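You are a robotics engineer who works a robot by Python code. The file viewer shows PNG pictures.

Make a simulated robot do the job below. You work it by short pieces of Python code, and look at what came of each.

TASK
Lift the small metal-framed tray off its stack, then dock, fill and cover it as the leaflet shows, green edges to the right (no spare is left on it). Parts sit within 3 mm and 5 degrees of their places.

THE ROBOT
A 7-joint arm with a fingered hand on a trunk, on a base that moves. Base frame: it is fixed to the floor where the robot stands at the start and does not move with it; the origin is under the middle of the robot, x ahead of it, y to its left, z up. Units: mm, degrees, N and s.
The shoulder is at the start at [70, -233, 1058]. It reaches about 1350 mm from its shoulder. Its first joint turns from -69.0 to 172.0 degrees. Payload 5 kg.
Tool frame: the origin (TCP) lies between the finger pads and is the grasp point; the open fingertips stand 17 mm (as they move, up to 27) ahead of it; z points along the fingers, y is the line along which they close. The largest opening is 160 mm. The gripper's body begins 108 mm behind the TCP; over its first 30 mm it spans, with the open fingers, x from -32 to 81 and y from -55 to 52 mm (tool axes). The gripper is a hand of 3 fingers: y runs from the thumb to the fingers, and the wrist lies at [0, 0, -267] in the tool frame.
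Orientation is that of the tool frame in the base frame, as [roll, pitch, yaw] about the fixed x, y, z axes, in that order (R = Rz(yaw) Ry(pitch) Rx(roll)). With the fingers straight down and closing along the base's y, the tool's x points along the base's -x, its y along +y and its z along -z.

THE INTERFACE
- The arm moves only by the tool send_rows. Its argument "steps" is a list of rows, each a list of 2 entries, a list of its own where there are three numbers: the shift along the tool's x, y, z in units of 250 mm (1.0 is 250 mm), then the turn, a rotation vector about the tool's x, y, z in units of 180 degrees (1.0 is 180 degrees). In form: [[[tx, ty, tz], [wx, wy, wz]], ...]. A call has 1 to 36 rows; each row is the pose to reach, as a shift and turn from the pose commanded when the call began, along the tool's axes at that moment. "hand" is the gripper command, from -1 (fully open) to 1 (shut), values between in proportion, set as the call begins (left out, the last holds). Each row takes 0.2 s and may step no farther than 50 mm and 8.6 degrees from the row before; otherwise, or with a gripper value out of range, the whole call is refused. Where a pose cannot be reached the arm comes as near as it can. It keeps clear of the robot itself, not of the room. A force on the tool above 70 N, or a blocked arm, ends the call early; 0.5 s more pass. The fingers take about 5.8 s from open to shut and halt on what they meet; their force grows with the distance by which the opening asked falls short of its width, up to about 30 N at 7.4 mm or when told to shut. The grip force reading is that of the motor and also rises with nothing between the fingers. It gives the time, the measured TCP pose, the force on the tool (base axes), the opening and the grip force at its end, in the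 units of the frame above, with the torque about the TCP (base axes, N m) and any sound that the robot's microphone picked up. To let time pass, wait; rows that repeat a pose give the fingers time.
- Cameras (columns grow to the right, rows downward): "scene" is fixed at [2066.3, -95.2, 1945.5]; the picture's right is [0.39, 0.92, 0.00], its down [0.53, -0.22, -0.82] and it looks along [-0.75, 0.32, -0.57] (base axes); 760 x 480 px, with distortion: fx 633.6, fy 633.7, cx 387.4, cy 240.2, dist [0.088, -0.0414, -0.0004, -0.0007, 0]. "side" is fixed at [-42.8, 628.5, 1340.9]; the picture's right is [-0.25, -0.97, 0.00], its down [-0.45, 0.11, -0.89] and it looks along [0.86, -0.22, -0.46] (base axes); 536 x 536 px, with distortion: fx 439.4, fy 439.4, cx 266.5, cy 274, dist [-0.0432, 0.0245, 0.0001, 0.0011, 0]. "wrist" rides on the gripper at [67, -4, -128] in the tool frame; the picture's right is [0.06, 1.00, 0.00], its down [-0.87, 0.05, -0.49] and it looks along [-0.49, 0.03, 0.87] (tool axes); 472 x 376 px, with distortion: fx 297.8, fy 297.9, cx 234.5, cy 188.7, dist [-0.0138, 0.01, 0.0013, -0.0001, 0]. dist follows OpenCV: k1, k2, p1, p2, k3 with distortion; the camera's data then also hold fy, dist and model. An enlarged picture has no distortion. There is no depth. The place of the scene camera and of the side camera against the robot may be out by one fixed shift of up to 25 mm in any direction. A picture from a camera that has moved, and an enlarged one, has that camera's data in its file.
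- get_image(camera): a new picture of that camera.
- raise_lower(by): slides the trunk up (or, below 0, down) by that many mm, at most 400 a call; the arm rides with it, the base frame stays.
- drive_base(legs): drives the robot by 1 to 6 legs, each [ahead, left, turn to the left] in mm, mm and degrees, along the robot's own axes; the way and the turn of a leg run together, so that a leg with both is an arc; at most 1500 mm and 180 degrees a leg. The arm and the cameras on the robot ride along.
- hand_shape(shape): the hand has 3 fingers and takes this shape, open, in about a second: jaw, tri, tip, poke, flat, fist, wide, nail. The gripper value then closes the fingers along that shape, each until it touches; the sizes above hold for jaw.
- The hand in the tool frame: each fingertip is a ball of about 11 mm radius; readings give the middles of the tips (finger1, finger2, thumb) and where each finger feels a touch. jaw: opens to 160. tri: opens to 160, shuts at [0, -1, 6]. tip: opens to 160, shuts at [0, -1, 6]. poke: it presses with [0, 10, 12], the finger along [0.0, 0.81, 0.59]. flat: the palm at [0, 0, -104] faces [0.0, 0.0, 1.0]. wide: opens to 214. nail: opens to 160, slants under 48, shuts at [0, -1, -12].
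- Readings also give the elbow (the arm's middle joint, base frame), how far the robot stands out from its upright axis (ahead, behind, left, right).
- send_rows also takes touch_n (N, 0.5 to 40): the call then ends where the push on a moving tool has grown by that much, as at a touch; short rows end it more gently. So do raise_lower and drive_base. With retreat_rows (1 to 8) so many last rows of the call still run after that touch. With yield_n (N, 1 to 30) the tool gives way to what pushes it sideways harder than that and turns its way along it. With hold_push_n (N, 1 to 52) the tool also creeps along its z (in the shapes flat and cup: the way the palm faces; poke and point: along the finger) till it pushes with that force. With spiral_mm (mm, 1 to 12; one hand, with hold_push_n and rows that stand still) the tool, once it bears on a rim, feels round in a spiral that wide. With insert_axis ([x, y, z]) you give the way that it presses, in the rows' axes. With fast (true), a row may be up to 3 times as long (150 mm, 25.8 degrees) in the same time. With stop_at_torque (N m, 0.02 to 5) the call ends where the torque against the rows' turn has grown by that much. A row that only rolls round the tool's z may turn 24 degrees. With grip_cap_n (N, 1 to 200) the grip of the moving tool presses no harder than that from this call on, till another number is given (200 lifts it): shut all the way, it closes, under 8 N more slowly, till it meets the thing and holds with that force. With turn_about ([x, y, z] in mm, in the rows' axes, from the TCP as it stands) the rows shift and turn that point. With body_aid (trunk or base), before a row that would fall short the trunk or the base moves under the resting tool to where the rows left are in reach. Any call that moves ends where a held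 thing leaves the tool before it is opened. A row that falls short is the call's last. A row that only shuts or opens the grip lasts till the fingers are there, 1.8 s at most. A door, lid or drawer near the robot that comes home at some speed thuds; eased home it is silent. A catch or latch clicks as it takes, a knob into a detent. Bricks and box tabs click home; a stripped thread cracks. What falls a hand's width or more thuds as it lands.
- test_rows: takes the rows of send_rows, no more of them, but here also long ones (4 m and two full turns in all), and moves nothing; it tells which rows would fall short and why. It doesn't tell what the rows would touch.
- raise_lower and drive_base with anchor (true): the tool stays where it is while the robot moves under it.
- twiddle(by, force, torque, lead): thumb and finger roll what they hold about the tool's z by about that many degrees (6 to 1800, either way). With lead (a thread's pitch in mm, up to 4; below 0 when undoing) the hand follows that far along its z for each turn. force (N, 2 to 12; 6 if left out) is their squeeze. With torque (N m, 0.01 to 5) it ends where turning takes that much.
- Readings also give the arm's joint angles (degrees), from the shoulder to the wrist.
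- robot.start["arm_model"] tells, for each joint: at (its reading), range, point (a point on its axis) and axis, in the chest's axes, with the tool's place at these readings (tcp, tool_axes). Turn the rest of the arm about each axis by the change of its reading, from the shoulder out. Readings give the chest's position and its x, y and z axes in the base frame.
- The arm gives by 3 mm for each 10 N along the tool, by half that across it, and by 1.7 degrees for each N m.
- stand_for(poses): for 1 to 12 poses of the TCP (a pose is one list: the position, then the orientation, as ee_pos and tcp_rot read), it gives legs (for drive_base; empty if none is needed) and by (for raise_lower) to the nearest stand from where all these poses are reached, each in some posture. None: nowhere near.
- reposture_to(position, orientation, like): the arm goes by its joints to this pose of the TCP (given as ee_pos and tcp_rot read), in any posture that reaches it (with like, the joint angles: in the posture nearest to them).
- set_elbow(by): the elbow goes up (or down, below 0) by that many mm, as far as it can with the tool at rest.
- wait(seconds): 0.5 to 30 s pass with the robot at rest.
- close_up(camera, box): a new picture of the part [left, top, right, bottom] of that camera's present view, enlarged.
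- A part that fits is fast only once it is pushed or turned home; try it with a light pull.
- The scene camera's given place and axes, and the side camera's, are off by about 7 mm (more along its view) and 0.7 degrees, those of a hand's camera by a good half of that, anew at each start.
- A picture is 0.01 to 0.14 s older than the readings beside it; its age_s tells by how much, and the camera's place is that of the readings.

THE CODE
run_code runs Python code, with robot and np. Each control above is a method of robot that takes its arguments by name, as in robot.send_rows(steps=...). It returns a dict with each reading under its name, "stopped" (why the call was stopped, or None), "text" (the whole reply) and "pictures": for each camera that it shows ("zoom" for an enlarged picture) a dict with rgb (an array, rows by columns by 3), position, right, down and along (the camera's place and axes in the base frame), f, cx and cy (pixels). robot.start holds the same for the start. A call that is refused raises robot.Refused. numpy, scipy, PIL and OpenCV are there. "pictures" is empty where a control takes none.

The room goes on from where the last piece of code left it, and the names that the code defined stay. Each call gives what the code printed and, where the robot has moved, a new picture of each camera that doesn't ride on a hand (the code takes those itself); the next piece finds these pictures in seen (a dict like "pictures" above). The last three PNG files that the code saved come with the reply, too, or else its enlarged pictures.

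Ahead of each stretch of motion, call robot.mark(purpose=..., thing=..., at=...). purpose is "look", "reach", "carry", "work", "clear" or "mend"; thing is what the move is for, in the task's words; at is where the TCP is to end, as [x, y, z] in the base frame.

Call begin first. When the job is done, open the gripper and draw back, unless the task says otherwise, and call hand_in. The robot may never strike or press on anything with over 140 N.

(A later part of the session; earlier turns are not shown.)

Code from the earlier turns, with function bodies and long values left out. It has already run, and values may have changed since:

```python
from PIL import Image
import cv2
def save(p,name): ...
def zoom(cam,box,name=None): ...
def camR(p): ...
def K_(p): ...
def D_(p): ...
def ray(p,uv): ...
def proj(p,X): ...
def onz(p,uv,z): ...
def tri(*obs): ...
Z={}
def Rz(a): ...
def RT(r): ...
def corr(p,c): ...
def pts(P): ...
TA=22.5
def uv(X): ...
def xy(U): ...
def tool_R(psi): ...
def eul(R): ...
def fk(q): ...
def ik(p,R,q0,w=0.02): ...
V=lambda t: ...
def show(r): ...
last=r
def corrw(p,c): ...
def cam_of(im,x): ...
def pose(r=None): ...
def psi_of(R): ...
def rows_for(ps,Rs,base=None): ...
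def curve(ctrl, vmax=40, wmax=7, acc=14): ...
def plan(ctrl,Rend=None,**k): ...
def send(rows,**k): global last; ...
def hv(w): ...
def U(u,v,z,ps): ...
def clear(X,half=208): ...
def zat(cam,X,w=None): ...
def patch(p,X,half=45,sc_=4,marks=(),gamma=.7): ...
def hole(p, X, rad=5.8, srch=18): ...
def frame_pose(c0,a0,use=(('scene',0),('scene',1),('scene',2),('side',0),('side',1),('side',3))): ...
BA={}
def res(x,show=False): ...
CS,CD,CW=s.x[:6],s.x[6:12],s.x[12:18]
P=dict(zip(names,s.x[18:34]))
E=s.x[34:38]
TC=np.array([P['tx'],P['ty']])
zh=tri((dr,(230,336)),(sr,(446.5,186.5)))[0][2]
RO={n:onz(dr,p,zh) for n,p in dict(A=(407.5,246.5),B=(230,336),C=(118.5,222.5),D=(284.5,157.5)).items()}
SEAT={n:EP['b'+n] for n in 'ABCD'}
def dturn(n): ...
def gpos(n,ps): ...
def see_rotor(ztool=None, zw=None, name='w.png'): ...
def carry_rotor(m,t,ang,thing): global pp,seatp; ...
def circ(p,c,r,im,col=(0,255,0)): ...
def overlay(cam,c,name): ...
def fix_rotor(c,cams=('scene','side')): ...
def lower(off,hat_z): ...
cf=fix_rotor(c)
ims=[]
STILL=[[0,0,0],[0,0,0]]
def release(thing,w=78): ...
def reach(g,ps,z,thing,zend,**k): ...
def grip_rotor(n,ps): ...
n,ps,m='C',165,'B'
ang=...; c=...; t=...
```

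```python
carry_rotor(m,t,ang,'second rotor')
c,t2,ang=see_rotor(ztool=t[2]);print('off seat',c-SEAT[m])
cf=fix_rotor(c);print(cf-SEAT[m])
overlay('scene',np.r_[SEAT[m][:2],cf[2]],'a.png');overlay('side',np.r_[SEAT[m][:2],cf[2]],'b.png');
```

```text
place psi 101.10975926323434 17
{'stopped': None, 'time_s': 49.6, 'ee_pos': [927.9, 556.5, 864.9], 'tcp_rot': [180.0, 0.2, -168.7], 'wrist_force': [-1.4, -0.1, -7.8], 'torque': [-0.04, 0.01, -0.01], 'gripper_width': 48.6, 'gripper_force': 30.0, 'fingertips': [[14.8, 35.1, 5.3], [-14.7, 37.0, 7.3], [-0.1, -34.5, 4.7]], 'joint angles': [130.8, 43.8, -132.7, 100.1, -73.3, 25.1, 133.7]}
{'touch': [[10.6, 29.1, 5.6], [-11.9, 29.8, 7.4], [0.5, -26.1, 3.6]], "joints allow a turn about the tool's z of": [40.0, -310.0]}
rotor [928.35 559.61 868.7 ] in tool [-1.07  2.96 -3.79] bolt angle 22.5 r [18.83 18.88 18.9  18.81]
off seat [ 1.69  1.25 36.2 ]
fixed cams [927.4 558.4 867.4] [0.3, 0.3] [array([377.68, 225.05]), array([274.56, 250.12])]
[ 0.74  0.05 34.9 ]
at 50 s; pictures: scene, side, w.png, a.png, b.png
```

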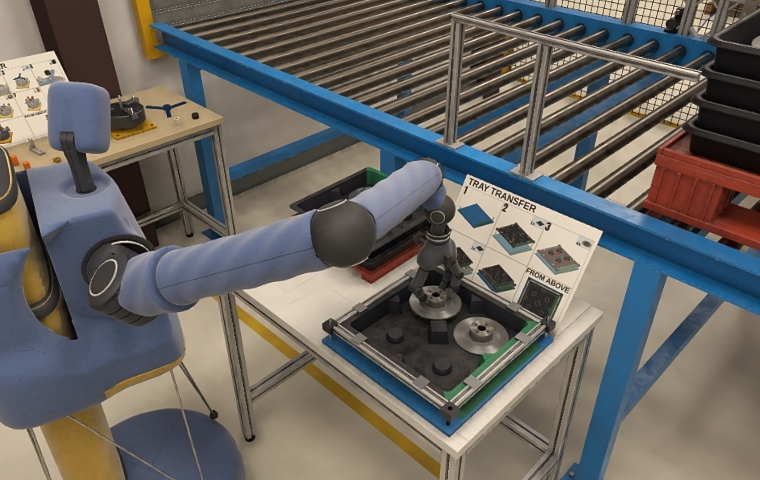

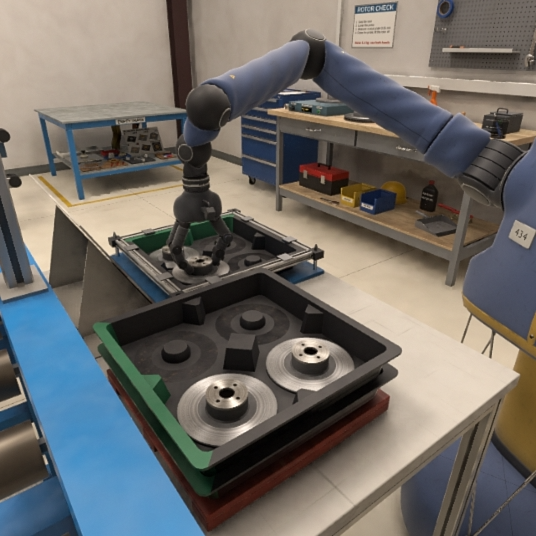

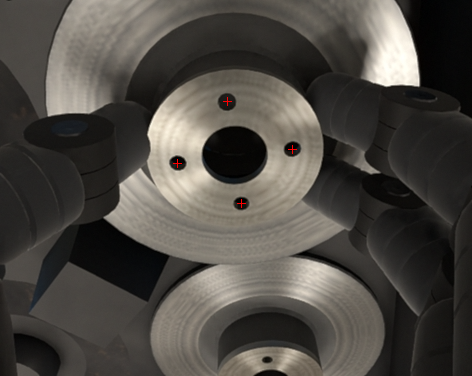

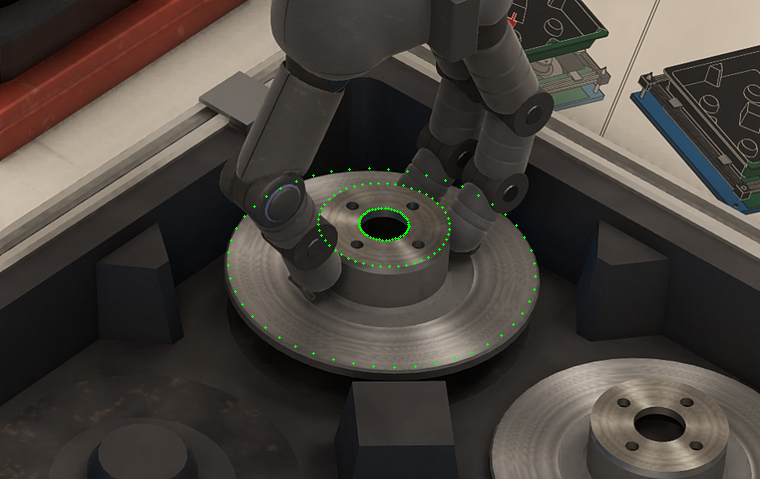

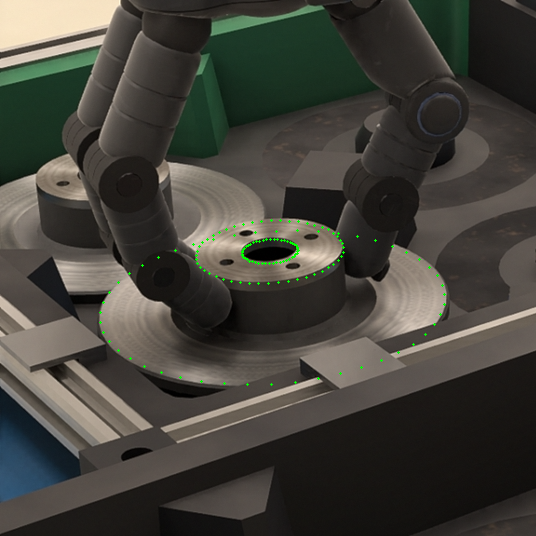

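```python
def seated(m):
    c0=np.r_[SEAT[m][:2],846.7];p=overlay('scene',c0,'a.png');d=onz(p,hole(p,c0,rad=10.3,srch=12),846.7)-c0
    print('seat error',d);return np.linalg.norm(d)<2.2 and pose()[0][2]<846
lower(cf-SEAT[m],cf[2])
if seated(m):
    release('second rotor')
    n,ps,m='B',125,'D'
    reach(gpos(n,ps),ps,911,'third rotor',902.7)
    if not last['stopped']: c,t,ang=grip_rotor(n,ps)
```

```text
{'stopped': "stopped in row 8: the force on the tool changed by as much as was asked; the commanded pose now lies on the row's line, as far along as the tool got", 'time_s': 51.8, 'ee_pos': [927.2, 556.5, 843.9], 'tcp_rot': [179.8, 0.0, -168.8], 'wrist_force': [0.0, 0.0, -5.8], 'torque': [0.09, 0.01, -0.01], 'gripper_width': 48.2, 'gripper_force': 29.8, 'fingertips': [[14.8, 35.1, 5.3], [-14.7, 37.0, 7.3], [-0.1, -34.5, 4.7]], 'joint angles': [129.1, 44.4, -132.3, 100.5, -72.3, 23.4, 134.2]}
{'touch': [[10.5, 28.7, 6.0], [-12.3, 29.8, 6.5], [-0.2, -25.4, 4.1]], "joints allow a turn about the tool's z of": [40.0, -310.0], 'stopped in row 8': "the force on the tool changed by as much as was asked; the commanded pose now lies on the row's line, as far along as the tool got"}
seat error [0.86 0.36 0.  ]
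{'stopped': None, 'time_s': 52.9, 'ee_pos': [926.1, 556.3, 843.5], 'tcp_rot': [179.9, 0.2, -168.8], 'wrist_force': [0.3, -0.6, -0.4], 'torque': [0.01, 0.02, 0.02], 'gripper_width': 76.8, 'gripper_force': 0.1, 'fingertips': [[14.9, 48.2, 6.6], [-14.4, 49.2, 7.3], [0.2, -49.7, 5.2]], 'joint angles': [128.9, 44.3, -132.3, 100.4, -72.4, 23.5, 134.2]}
{'mean force': [0.46, 0.26, -0.64], "joints allow a turn about the tool's z of": [40.0, -310.0]}
{'stopped': None, 'time_s': 57.2, 'ee_pos': [421.5, 580.6, 913.5], 'tcp_rot': [179.8, -0.3, -145.3], 'wrist_force': [0.0, 1.2, -0.6], 'torque': [-0.04, -0.03, -0.01], 'gripper_width': 77.6, 'gripper_force': 0.1, 'fingertips': [[14.9, 48.2, 6.6], [-14.4, 49.2, 7.3], [0.1, -50.8, 5.0]], 'joint angles': [123.8, 0.8, -121.8, 76.3, -67.4, 39.7, 135.0]}
{"joints allow a turn about the tool's z of": [40.0, -330.0]}
rotor [421.   579.66 906.7 ] in tool [ 0.91 -0.52  6.8 ] bolt angle 42.2 r [18.97 19.   18.95 18.94]
{'stopped': None, 'time_s': 58.8, 'ee_pos': [421.6, 577.0, 903.2], 'tcp_rot': [179.9, -0.1, -144.9], 'wrist_force': [0.1, -1.7, -0.4], 'torque': [0.01, 0.02, 0.02], 'gripper_width': 48.1, 'gripper_force': 30.0, 'fingertips': [[14.4, 36.6, 6.2], [-15.5, 35.2, 6.2], [0.3, -34.4, 4.8]], 'joint angles': [123.1, 0.9, -121.6, 77.0, -67.3, 38.7, 135.4]}
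{'mean force': [0.18, -0.24, 0.21], 'touch': [[11.9, 29.4, 5.6], [-10.6, 29.1, 5.6], [-0.1, -26.6, 5.1]], "joints allow a turn about the tool's z of": [40.0, -330.0]}
rotor [421.11 577.84 906.7 ] in tool [-0.08  0.97 -3.5 ] bolt angle 42.0 r [18.98 18.98 18.98 18.96]
at 59 s; pictures: scene, side, a.png, w.png
```

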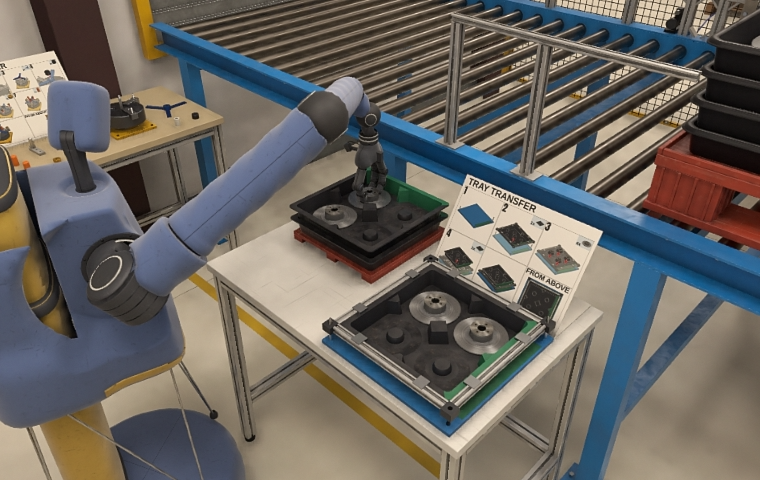

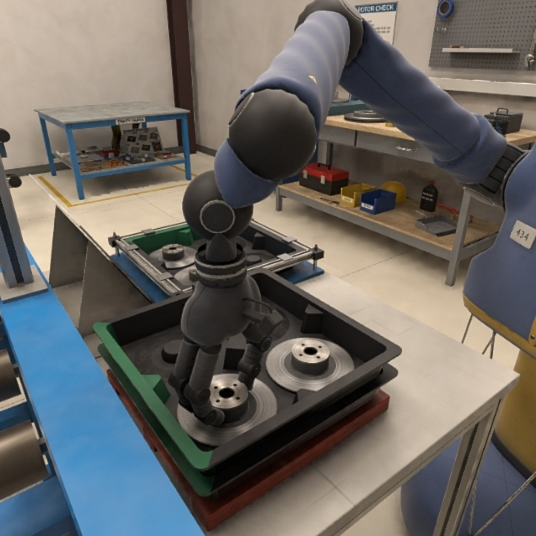

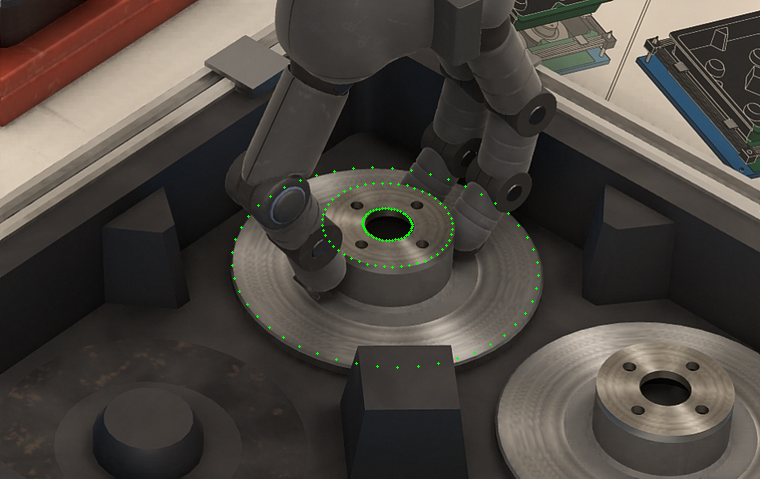

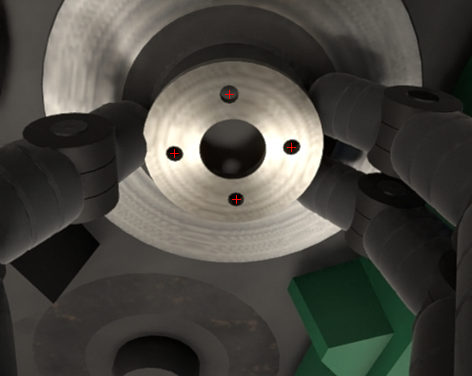

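```python
carry_rotor(m,t,ang,'third rotor')
c,t2,ang=see_rotor(ztool=t[2]);print('off seat',c-SEAT[m])
cf=fix_rotor(c);print(cf-SEAT[m])
overlay('scene',np.r_[SEAT[m][:2],cf[2]],'a.png');overlay('side',np.r_[SEAT[m][:2],cf[2]],'b.png');
```

```text
place psi 105.40467983118751 25
{'stopped': None, 'time_s': 64.3, 'ee_pos': [1127.3, 471.8, 865.9], 'tcp_rot': [180.0, 0.2, -164.5], 'wrist_force': [-0.1, -0.3, -7.2], 'torque': [0.02, 0.02, 0.0], 'gripper_width': 48.0, 'gripper_force': 30.1, 'fingertips': [[14.4, 36.6, 6.2], [-15.5, 35.2, 6.2], [0.3, -34.4, 4.8]], 'joint angles': [145.3, 60.3, -146.1, 103.9, -79.6, 21.6, 113.0]}
{'touch': [[11.7, 28.9, 5.4], [-11.3, 29.0, 5.9], [0.0, -25.7, 5.1]], "joints allow a turn about the tool's z of": [60.0, -280.0]}
rotor [1127.26  474.35  869.4 ] in tool [-0.65  2.47 -3.5 ] bolt angle 22.8 r [19.07 19.08 19.09 19.12]
off seat [-0.04 -0.15 36.9 ]
fixed cams [1125.3  473.1  869.8] [0.1, 0.1] [array([381. , 223.5]), array([275.75, 249.29])]
[-2.  -1.4 37.3]
at 64 s; pictures: scene, side, w.png, a.png, b.png
```

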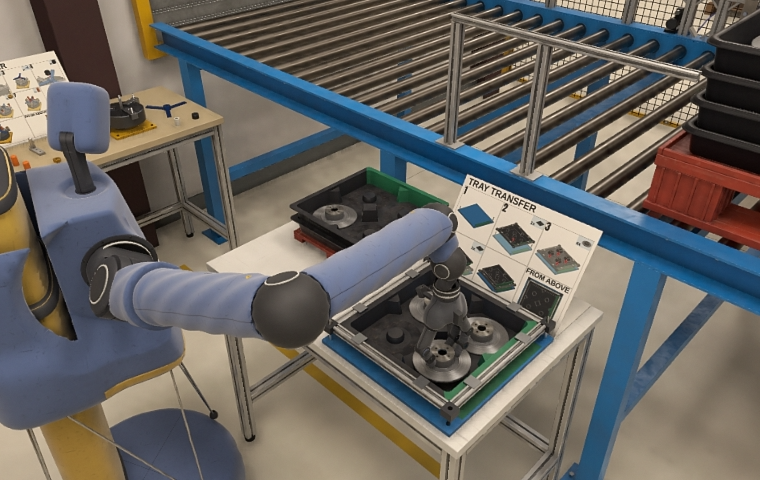

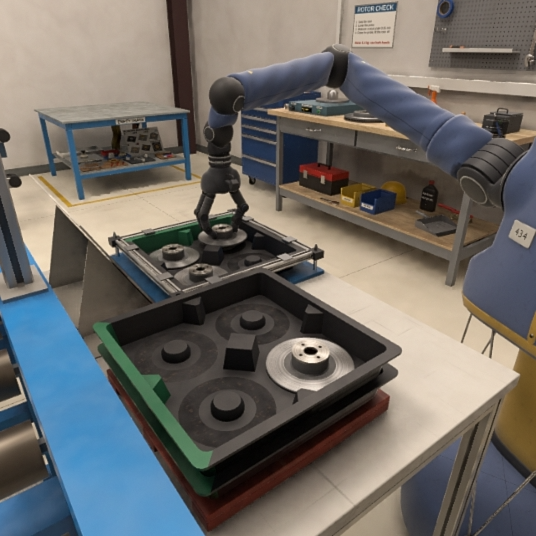

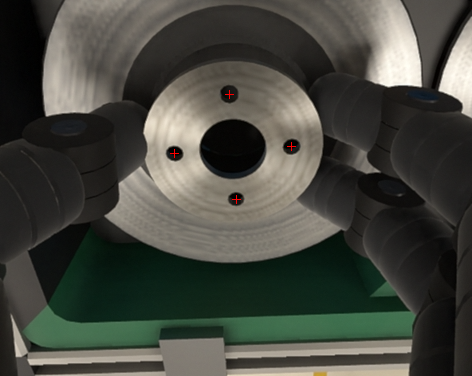

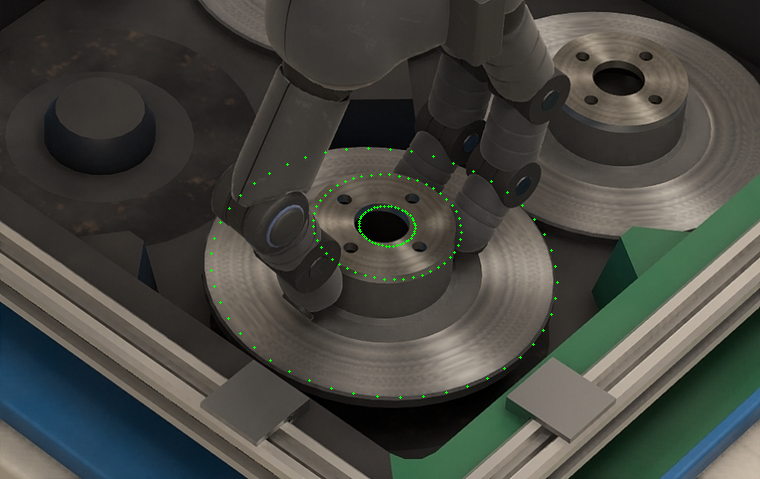

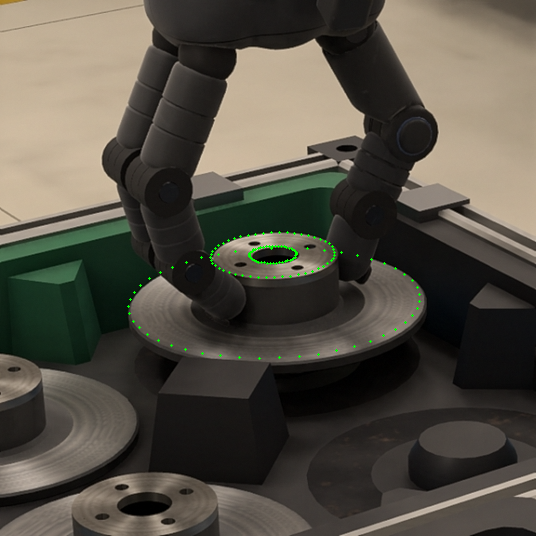

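```python
lower((cf-SEAT[m])*.9,cf[2])
if seated(m):
    release('third rotor')
    n,ps,m='A',112,'A'
    tt=robot.test_rows(steps=rows_for([[*gpos(n,ps),990],[*gpos(n,ps),902]],[tool_R(ps-4)]*2))['text'];print(tt)
    if 'every row' not in tt: ps=190
    reach(gpos(n,ps),ps,911,'fourth rotor',902.7)
    if not last['stopped']: c,t,ang=grip_rotor(n,ps)
```

```text
{'stopped': "stopped in row 8: the force on the tool changed by as much as was asked; the commanded pose now lies on the row's line, as far along as the tool got", 'time_s': 66.5, 'ee_pos': [1129.6, 473.1, 843.0], 'tcp_rot': [179.9, 0.1, -164.9], 'wrist_force': [0.6, -0.5, -6.2], 'torque': [0.09, 0.03, 0.02], 'gripper_width': 48.1, 'gripper_force': 30.3, 'fingertips': [[14.4, 36.6, 6.2], [-15.5, 35.2, 6.2], [0.3, -34.4, 4.8]], 'joint angles': [143.3, 61.3, -145.8, 104.1, -78.3, 20.0, 113.7]}
{'touch': [[12.4, 28.6, 6.2], [-10.6, 29.5, 5.6], [-0.4, -25.7, 4.9]], "joints allow a turn about the tool's z of": [60.0, -280.0], 'stopped in row 8': "the force on the tool changed by as much as was asked; the commanded pose now lies on the row's line, as far along as the tool got"}
seat error [-0.08 -0.8   0.  ]
{'stopped': None, 'time_s': 67.8, 'ee_pos': [1129.1, 472.9, 842.6], 'tcp_rot': [-179.8, 0.1, -164.9], 'wrist_force': [0.0, -0.4, -0.5], 'torque': [-0.04, 0.02, 0.01], 'gripper_width': 76.9, 'gripper_force': 0.1, 'fingertips': [[14.6, 48.8, 5.9], [-14.9, 48.5, 6.4], [-0.3, -51.5, 5.1]], 'joint angles': [143.1, 61.3, -145.7, 104.0, -78.4, 20.0, 113.7]}
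{'mean force': [0.59, 0.42, -0.54], "joints allow a turn about the tool's z of": [60.0, -280.0]}
every row is in reach
fingertips at the last pose, as now bent (base frame): [[452.0, 477.0, 897.0], [481.0, 486.0, 896.0], [498.0, 387.0, 898.0]]
{'stopped': None, 'time_s': 73.2, 'ee_pos': [482.4, 434.2, 910.7], 'tcp_rot': [179.9, -0.3, -157.9], 'wrist_force': [0.4, -0.3, -0.9], 'torque': [0.01, -0.04, 0.02], 'gripper_width': 77.0, 'gripper_force': 0.1, 'fingertips': [[14.6, 48.8, 5.9], [-14.9, 48.5, 6.4], [-0.3, -51.5, 5.1]], 'joint angles': [128.3, 11.8, -115.4, 103.5, -64.6, 32.2, 164.2]}
{"joints allow a turn about the tool's z of": [10.0, -350.0]}
rotor [480.03 435.96 906.7 ] in tool [1.51 2.52 4.01] bolt angle 19.2 r [18.95 18.97 18.97 18.91]
{'stopped': None, 'time_s': 74.9, 'ee_pos': [480.9, 437.2, 903.7], 'tcp_rot': [179.9, 0.2, -157.9], 'wrist_force': [0.1, -1.8, 0.5], 'torque': [0.07, 0.02, 0.04], 'gripper_width': 48.8, 'gripper_force': 30.2, 'fingertips': [[14.3, 33.9, 6.3], [-14.6, 34.0, 6.2], [0.4, -36.0, 4.7]], 'joint angles': [127.9, 11.3, -115.7, 103.3, -64.8, 31.6, 164.2]}
{'mean force': [0.18, -0.18, -0.22], 'touch': [[12.3, 27.2, 6.0], [-12.3, 27.0, 6.0], [0.4, -27.8, 4.1]], "joints allow a turn about the tool's z of": [10.0, -350.0]}
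rotor [482.06 436.34 906.7 ] in tool [-0.76 -1.22 -3.  ] bolt angle 19.0 r [18.9  18.92 18.92 18.89]
at 75 s; pictures: scene, side, a.png, w.png
```

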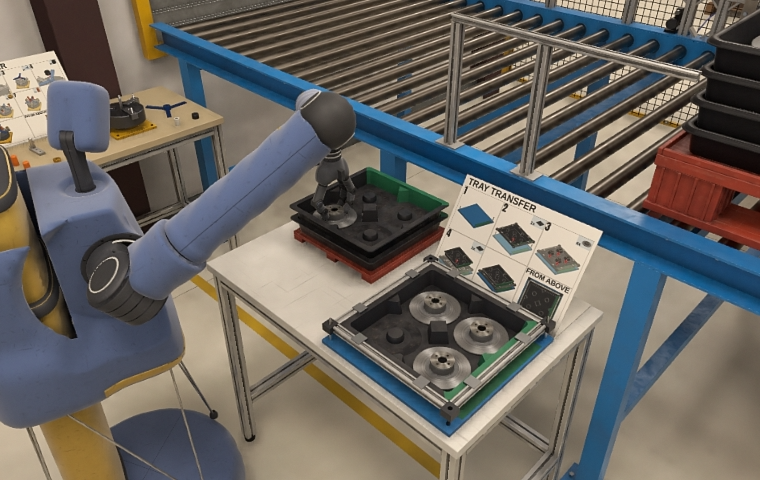

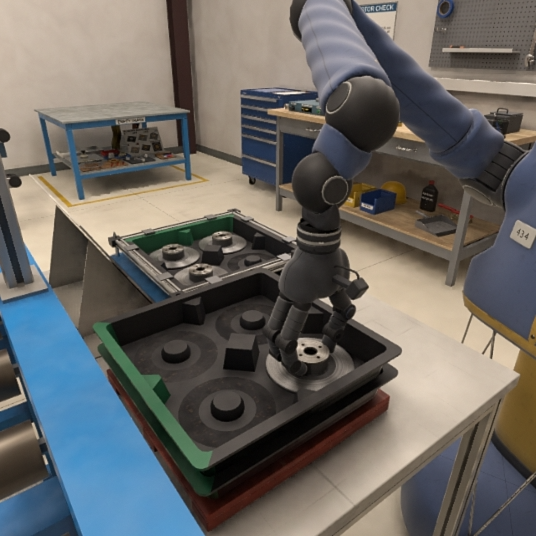

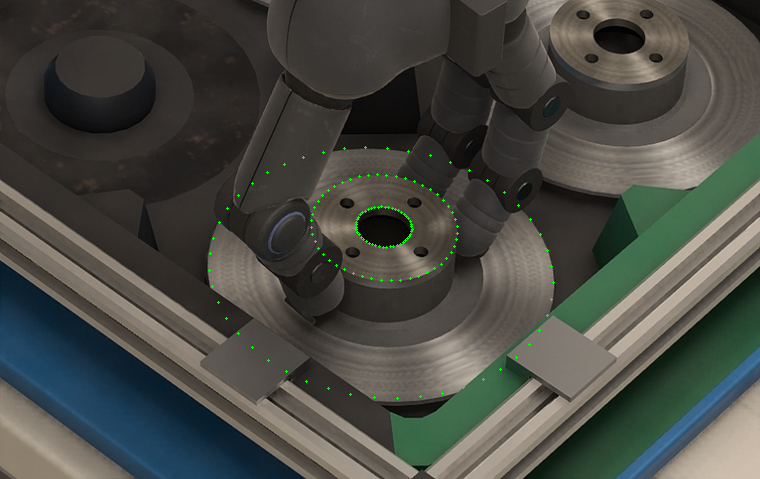

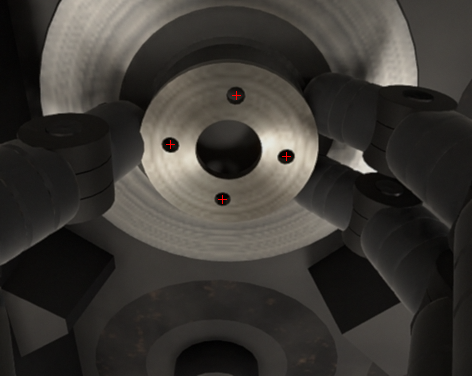

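```python
carry_rotor(m,t,ang,'fourth rotor')
c,t2,ang=see_rotor(ztool=t[2]);print('off seat',c-SEAT[m])
cf=fix_rotor(c);print(cf-SEAT[m])
overlay('scene',np.r_[SEAT[m][:2],cf[2]],'a.png');overlay('side',np.r_[SEAT[m][:2],cf[2]],'b.png');
```

```text
place psi 115.44022438539292 20
{'stopped': None, 'time_s': 79.5, 'ee_pos': [983.9, 416.5, 865.4], 'tcp_rot': [179.9, 0.3, -154.5], 'wrist_force': [-0.1, -0.1, -7.3], 'torque': [0.0, -0.03, -0.04], 'gripper_width': 48.7, 'gripper_force': 29.8, 'fingertips': [[14.3, 33.9, 6.3], [-14.6, 34.0, 6.2], [0.4, -36.0, 4.7]], 'joint angles': [143.3, 56.0, -139.1, 119.2, -75.6, 21.9, 123.9]}
{'touch': [[13.6, 27.3, 6.0], [-11.6, 27.1, 6.1], [0.6, -28.0, 4.0]], "joints allow a turn about the tool's z of": [50.0, -290.0]}
rotor [984.62 415.26 868.4 ] in tool [-0.13 -1.42 -3.  ] bolt angle 22.4 r [18.93 19.01 19.   18.88]
off seat [-0.44 -0.85 35.9 ]
fixed cams [982.8 415.7 868.6] [0.3, 0.3] [array([379.41, 219.48]), array([267.56, 248.8 ])]
[-2.25 -0.41 36.1 ]
at 80 s; pictures: scene, side, w.png, a.png, b.png
```

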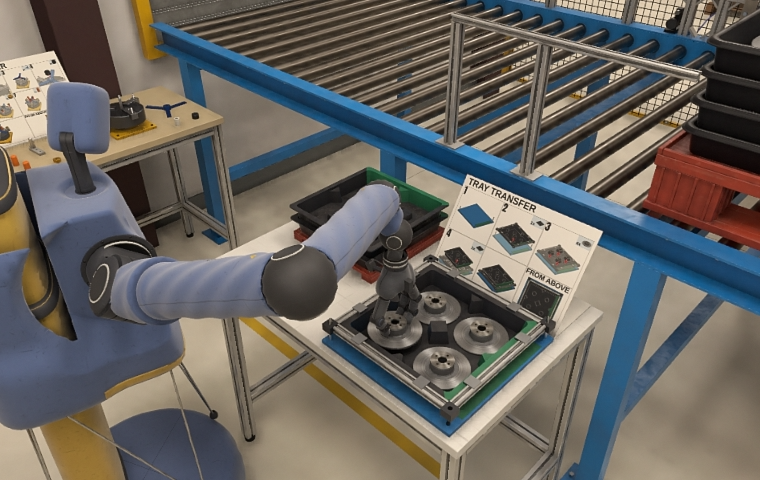

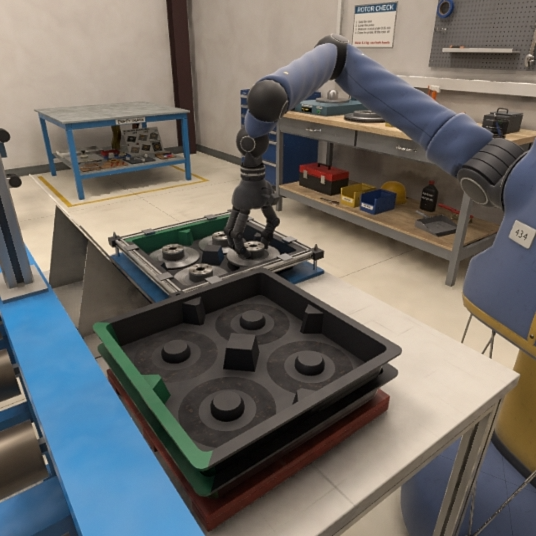

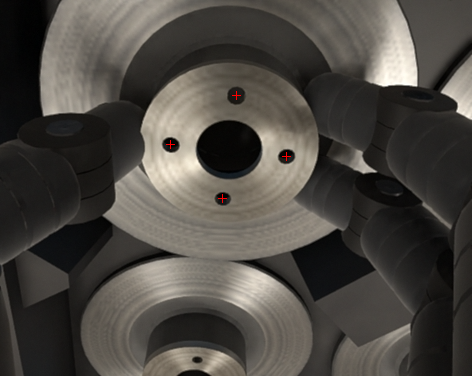

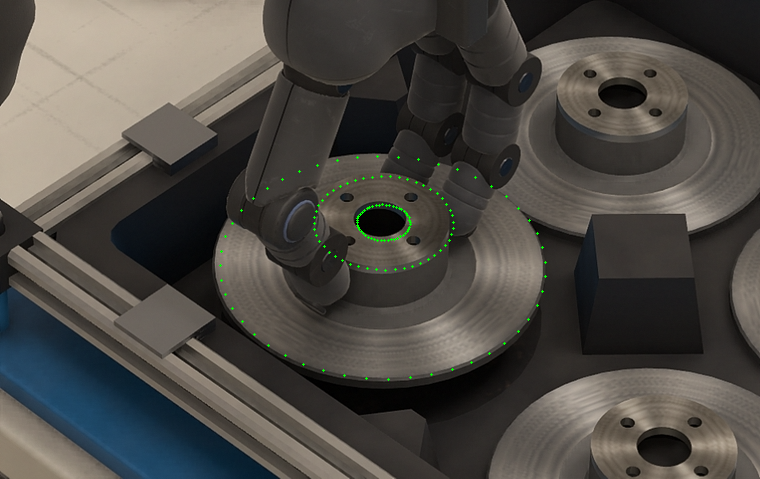

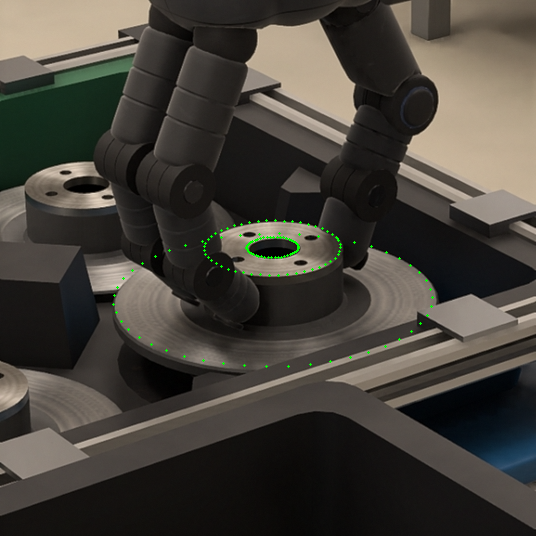

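```python
lower((cf-SEAT[m])*.9,cf[2])
ok=seated(m);print(ok)
Z['dc']=zoom('side',[80,200,416,536],'b.png');dc=corr(Z['dc'],CD)
Z['dc2']=zoom('side',[150,280,340,470],'c.png');dc2=corr(Z['dc2'],CD)
MP=pts(dict(P,tz=P['tz']-42))
for k in MP:
    if k[0] in 'bt' and k!='th':print(k,proj(dc2,MP[k])[0])
```

```text
{'stopped': "stopped in row 8: the force on the tool changed by as much as was asked; the commanded pose now lies on the row's line, as far along as the tool got", 'time_s': 81.7, 'ee_pos': [987.7, 415.7, 843.8], 'tcp_rot': [-180.0, -0.1, -154.5], 'wrist_force': [-0.1, -0.3, -6.5], 'torque': [0.05, -0.03, 0.01], 'gripper_width': 49.1, 'gripper_force': 30.1, 'fingertips': [[14.3, 33.9, 6.3], [-14.6, 34.0, 6.2], [0.4, -36.0, 4.7]], 'joint angles': [141.6, 56.7, -139.6, 119.4, -74.4, 20.3, 123.9]}
{'touch': [[13.6, 26.4, 6.4], [-11.4, 26.7, 5.6], [1.0, -28.2, 4.1]], "joints allow a turn about the tool's z of": [50.0, -290.0], 'stopped in row 8': "the force on the tool changed by as much as was asked; the commanded pose now lies on the row's line, as far along as the tool got"}
seat error [-0.41 -1.25  0.  ]
True
bA [451.   218.63]
bB [219.   338.22]
bC [ 74.28 187.23]
bD [289.74  99.84]
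tE [230.77 147.79]
tN [216.22 189.02]
tW [287.37 194.88]
tS [298.49 153.1 ]
at 82 s; pictures: scene, side, a.png, b.png, c.png
```

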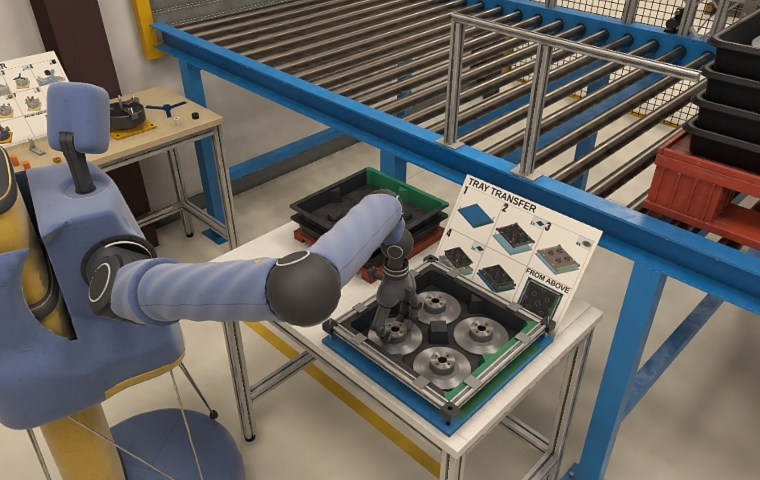

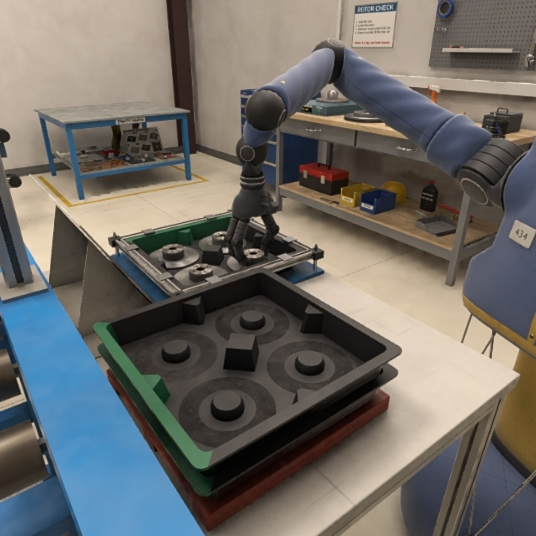

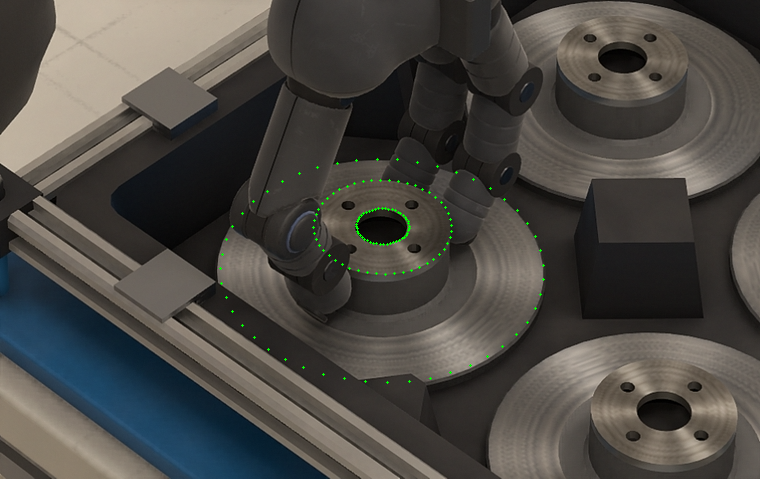

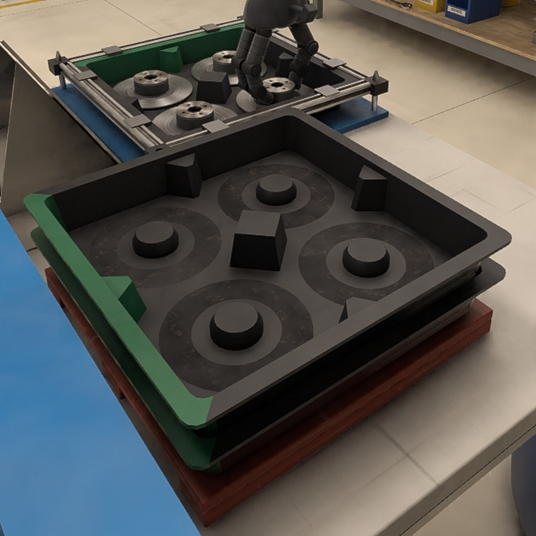

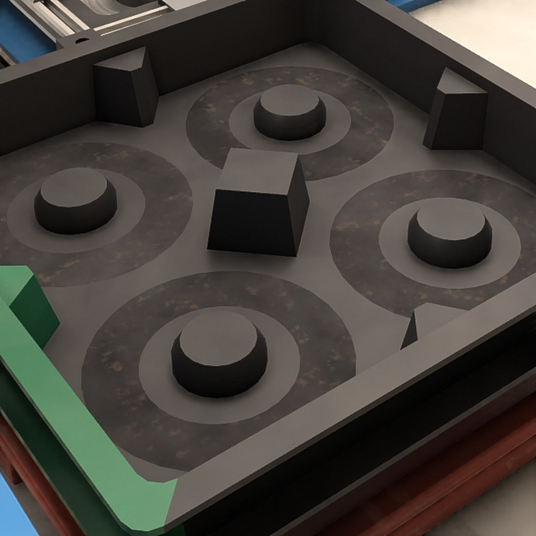

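```python
release('fourth rotor')
g0=P['ta']+135;g1=E[3]+45
reach(TC,g0,909,'cover tray',897.5,hand=hv(72))
Wc=corrw(zoom('wrist',[90,70,390,330],'w.png'),CW)
for k in('tS','tW','tN','tE','fS','fW','bC'):print(k,proj(Wc,MP[k])[0])
for k in 'ABCD': print(k,fix_rotor(np.r_[SEAT[k][:2],846.7])-np.r_[SEAT[k][:2],846.7])
a=zoom('scene',[310,250,570,440],'a.png')
```

```text
{'stopped': None, 'time_s': 82.8, 'ee_pos': [986.3, 416.4, 842.8], 'tcp_rot': [-179.9, -0.2, -154.5], 'wrist_force': [-0.1, 0.0, -0.4], 'torque': [-0.01, 0.0, -0.01], 'gripper_width': 77.3, 'gripper_force': 0.0, 'fingertips': [[14.5, 48.0, 5.7], [-15.3, 49.2, 5.7], [0.2, -50.7, 5.2]], 'joint angles': [141.3, 56.7, -139.6, 119.2, -74.3, 20.3, 123.9]}
{'mean force': [0.42, -0.16, -0.64], "joints allow a turn about the tool's z of": [50.0, -290.0]}
{'stopped': None, 'time_s': 86.9, 'ee_pos': [520.9, 539.2, 911.0], 'tcp_rot': [179.8, -0.1, -112.1], 'wrist_force': [-0.2, 0.3, -0.4], 'torque': [-0.04, 0.01, 0.0], 'gripper_width': 71.6, 'gripper_force': 0.1, 'fingertips': [[14.6, 46.1, 5.8], [-15.0, 46.0, 5.9], [0.4, -47.8, 5.2]], 'joint angles': [128.0, 11.1, -123.4, 91.8, -63.7, 36.2, 106.1]}
{"joints allow a turn about the tool's z of": [70.0, -290.0]}
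tS [168.24  87.13]
tW [298.66  93.84]
tN [283.36 202.28]
tE [169.93 197.25]
fS [165.9   40.02]
fW [299.97  47.32]
bC [217.42 325.45]
fixed cams [981.1 419.7 842.7] [3.0, 3.0] [array([379.49, 226.13]), array([259.61, 263.23])]
A [-3.95  3.59 -4.  ]
fixed cams [926.9 559.7 846.4] [1.1, 1.1] [array([387.67, 224.98]), array([267.11, 249.02])]
B [ 0.24  1.35 -0.3 ]
fixed cams [1068.3  617.1  846.5] [0.0, 0.0] [array([385.44, 221.63]), array([266.72, 252.44])]
C [-0.6   0.35 -0.2 ]
fixed cams [1123.9  479.   843.3] [2.4, 2.4] [array([383.42, 225.69]), array([255.14, 260.46])]
D [-3.4  4.5 -3.4]
at 87 s; pictures: scene, side, w.png, a.png
```

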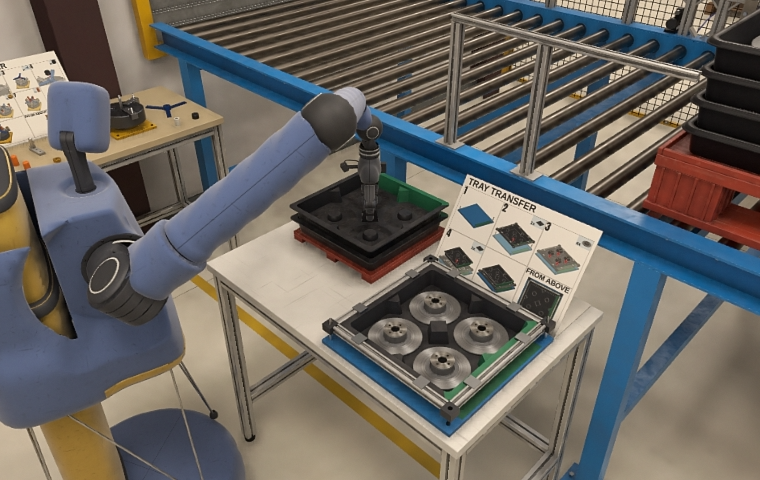

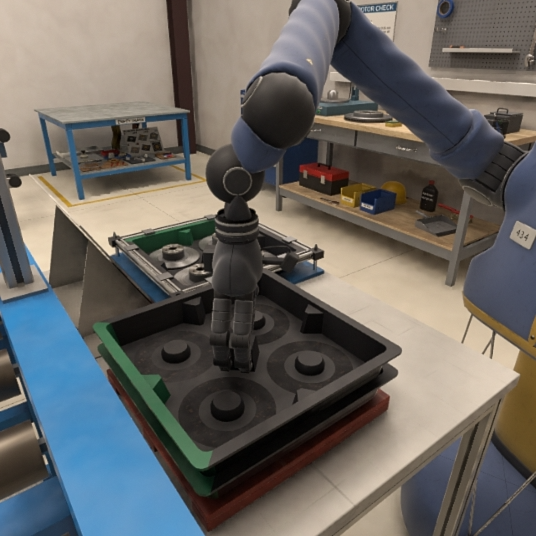

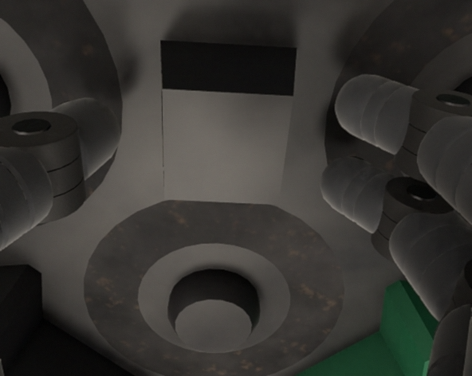

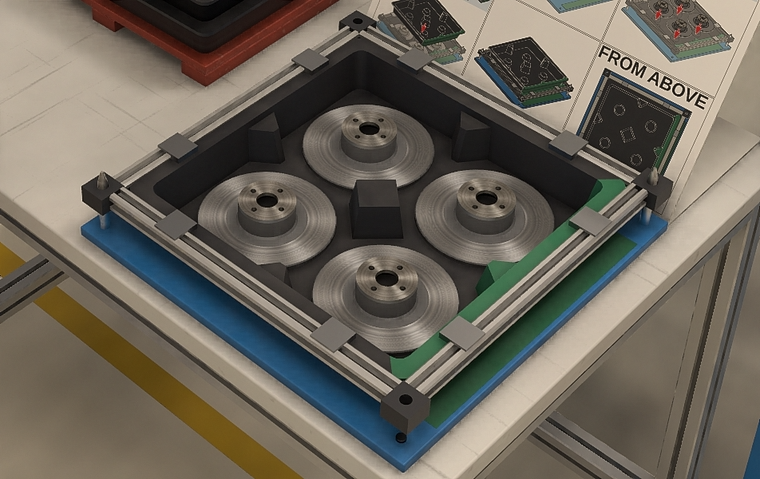

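```python
p=corr(zoom('scene',[360,280,520,395]),CS);im=p['rgb'].copy()
for k in 'ABCD':
    c0=np.r_[SEAT[k][:2],846.7];q=zat('scene',c0);print(k,onz(q,hole(q,c0,rad=10.3,srch=12),846.7)-c0)
    circ(p,c0,28.9,im);circ(p,c0-[0,0,23],68.2,im)
Image.fromarray(im).save('a.png')
p0,R0=pose();g=(p0+0.8*R0[:,0])[:2]
X,rows=plan([[*g,897.5,g0]],vmax=8,acc=6)
send(rows+[rows[-1]]*5,hand=1)
if last['gripper_force']>20 and 38<last['gripper_width']<46:
    robot.mark(purpose='carry',thing='cover tray',at=[*E[:2].round(1),879.5])
    X,rows=plan([[*pose()[0][:2],950,g0]],vmax=12,acc=4);send(rows)
Wc=zoom('wrist',[90,70,390,330],'w.png');b=zoom('scene',[255,130,485,300],'b.png')
```

```text
A [ 0.42 -0.48  0.  ]
B [ 0.64 -0.15  0.  ]
C [-0.76  0.26  0.  ]
D [ 0.17 -0.93  0.  ]
{'stopped': None, 'time_s': 88.8, 'ee_pos': [520.8, 537.9, 896.8], 'tcp_rot': [-179.9, 0.1, -111.6], 'wrist_force': [1.3, -1.4, 0.0], 'torque': [0.01, 0.04, 0.06], 'gripper_width': 41.4, 'gripper_force': 29.7, 'fingertips': [[15.1, 32.4, 6.3], [-15.0, 32.4, 6.6], [0.5, -31.2, 5.3]], 'joint angles': [127.1, 10.9, -123.5, 92.3, -63.5, 35.0, 106.1]}
{'mean force': [0.33, -0.49, 0.0], 'touch': [[15.1, 23.5, 7.5], [-14.5, 23.9, 7.2], [0.1, -22.3, 6.6]], "joints allow a turn about the tool's z of": [70.0, -290.0]}
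{'stopped': None, 'time_s': 91.6, 'ee_pos': [519.8, 538.5, 951.2], 'tcp_rot': [-179.9, 0.2, -111.6], 'wrist_force': [0.3, 0.4, -5.1], 'torque': [-0.01, 0.02, 0.0], 'gripper_width': 41.7, 'gripper_force': 30.0, 'fingertips': [[15.1, 32.4, 6.3], [-15.0, 32.4, 6.6], [0.5, -31.2, 5.3]], 'joint angles': [130.4, 10.5, -122.7, 90.2, -66.3, 39.1, 103.7]}
{'touch': [[15.4, 24.1, 6.9], [-14.5, 23.9, 7.1], [-0.2, -23.2, 6.3]], "joints allow a turn about the tool's z of": [70.0, -290.0]}
at 92 s; pictures: scene, side, a.png, w.png, b.png
```

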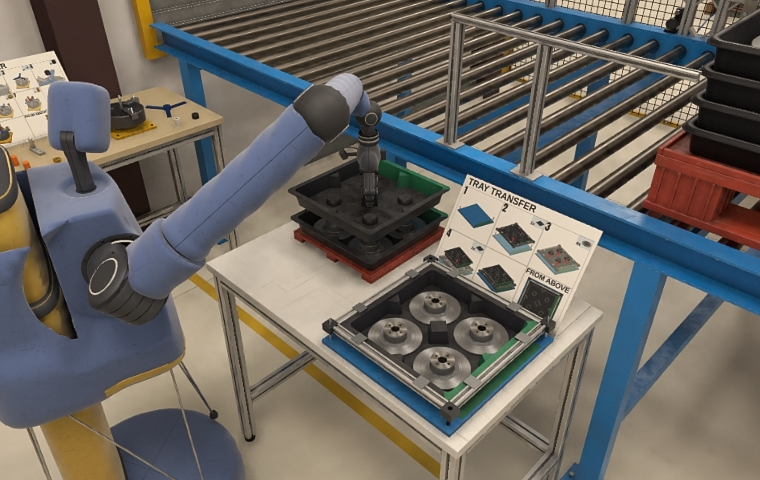

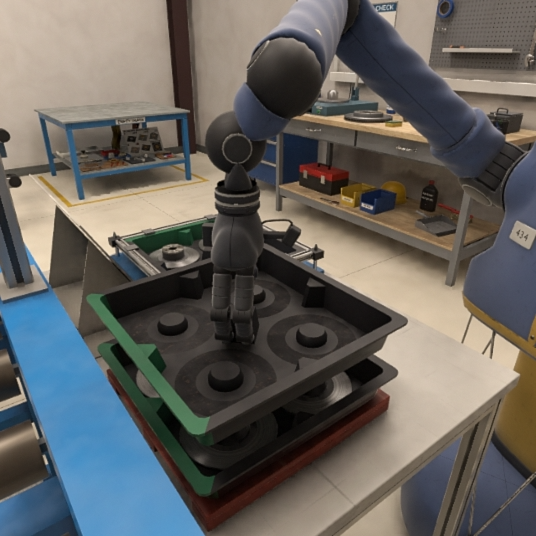

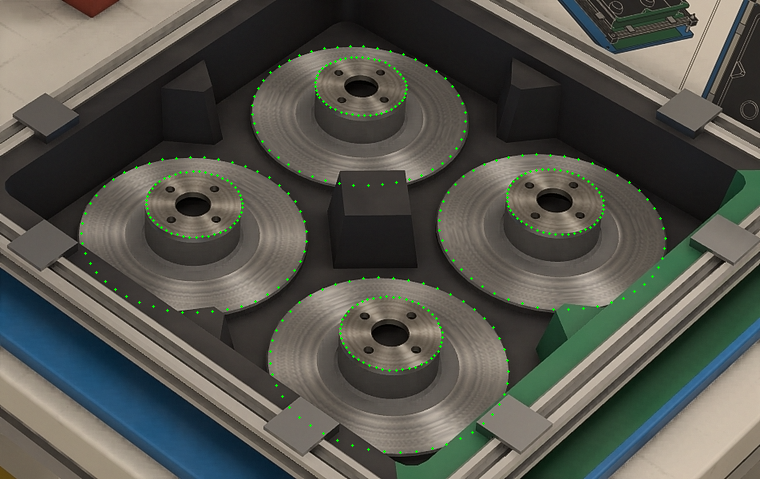

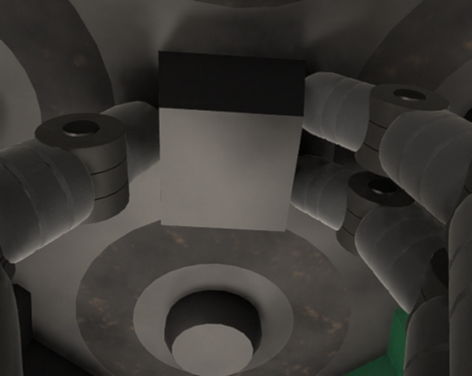

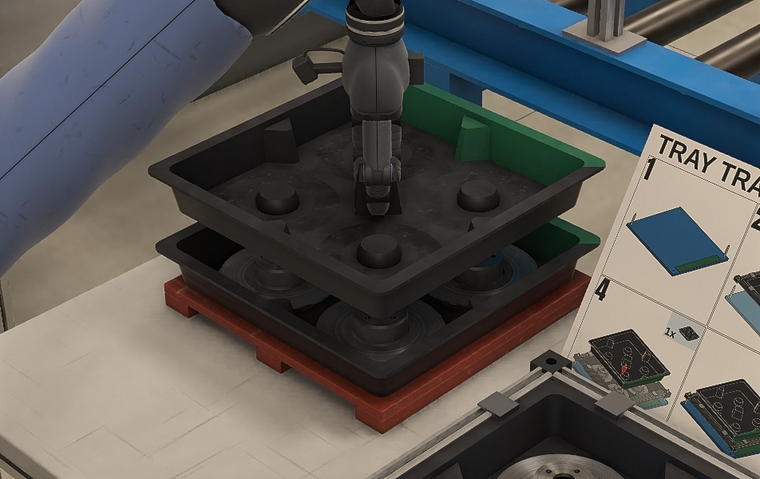

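```python
g=E[:2]-0.7*tool_R(g1)[:2,1]
ctrl=[U(688,275,965,g0),U(695,165,965,g0),U(870,60,968,g0-45),U(1080,65,960,g1),[*g,950,g1],[*g,903,g1]]
X,rows=plan(ctrl,vmax=38,wmax=6.5,acc=10);print(len(rows));clear(X,half=183)
tt=robot.test_rows(steps=rows)['text'];print(tt)
def minleaf(X,half):
    out=[]
    for x in X:
        c=uv(x[:3]);t=np.linspace(-1,1,41);B=np.vstack([np.c_[t,t*0+1],np.c_[t,t*0-1],np.c_[t*0+1,t],np.c_[t*0-1,t]])*half@Rz(x[3]-135-TA)[:2,:2].T+c[:2]
        out.append(np.hypot(np.maximum(935-B[:,0],0),np.maximum(297+(x[2]-30-803)*144/258-B[:,1],0)).min())
    return min(out)
if 'every row' in tt and minleaf(X,183)>30:
    send(rows)
    Z['sc1']=zoom('scene',[375,280,501,360],'a.png');Z['dc3']=zoom('side',[110,170,320,310],'b.png');Z['sc2']=zoom('scene',[310,235,570,435],'c.png')
```

```text
23
[687. 293. 954.] 158 leaf 66 rail 51 vmin 107
[688. 277. 960.] 158 leaf 65 rail 67 vmin 91
[690. 251. 964.] 158 leaf 64 rail 94 vmin 66
[692. 215. 965.] 158 leaf 62 rail 130 vmin 30
[705. 181. 965.] 155 leaf 42 rail 159 vmin -9
[729. 152. 966.] 150 leaf 63 rail 171 vmin -55
[754. 132. 966.] 143 leaf 94 rail 175 vmin -91
[778. 115. 966.] 137 leaf 112 rail 179 vmin -121
[803. 101. 967.] 130 leaf 118 rail 183 vmin -145
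[829.  89. 967.] 124 leaf 111 rail 188 vmin -164
[855.  79. 967.] 118 leaf 93 rail 193 vmin -179
[882.  72. 967.] 111 leaf 63 rail 199 vmin -187
[909.  67. 966.] 105 leaf 48 rail 206 vmin -190
[937.  63. 965.] 99 leaf 56 rail 216 vmin -188
[965.  62. 964.] 92 leaf 65 rail 225 vmin -181
[994.  63. 963.] 86 leaf 75 rail 235 vmin -169
[1025.   64.  962.] 80 leaf 87 rail 248 vmin -154
[1060.   67.  960.] 73 leaf 100 rail 262 vmin -134
[1097.   71.  957.] 68 leaf 110 rail 274 vmin -114
[1130.   79.  948.] 67 leaf 99 rail 267 vmin -105
[1143.   83.  926.] 67 leaf 82 rail 263 vmin -101
[1146.   84.  910.] 67 leaf 72 rail 262 vmin -100
[1146.   84.  903.] 67 leaf 68 rail 262 vmin -100
every row is in reach
fingertips at the last pose, as now bent (base frame): [[1026.0, 549.0, 895.0], [1054.0, 537.0, 895.0], [1015.0, 485.0, 896.0]]
{'stopped': None, 'time_s': 97.2, 'ee_pos': [1027.3, 514.4, 899.5], 'tcp_rot': [-179.7, -0.3, 157.3], 'wrist_force': [-0.3, 0.2, -4.9], 'torque': [0.0, 0.02, 0.03], 'gripper_width': 41.5, 'gripper_force': 29.9, 'fingertips': [[15.1, 32.4, 6.3], [-15.0, 32.4, 6.6], [0.5, -31.2, 5.3]], 'joint angles': [139.0, 52.2, -137.3, 102.1, -78.8, 25.8, 158.8]}
{'touch': [[15.0, 24.0, 7.0], [-14.5, 24.4, 6.8], [-0.7, -21.9, 6.4]], "joints allow a turn about the tool's z of": [10.0, -330.0]}
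at 97 s; pictures: scene, side, a.png, b.png, c.png
```

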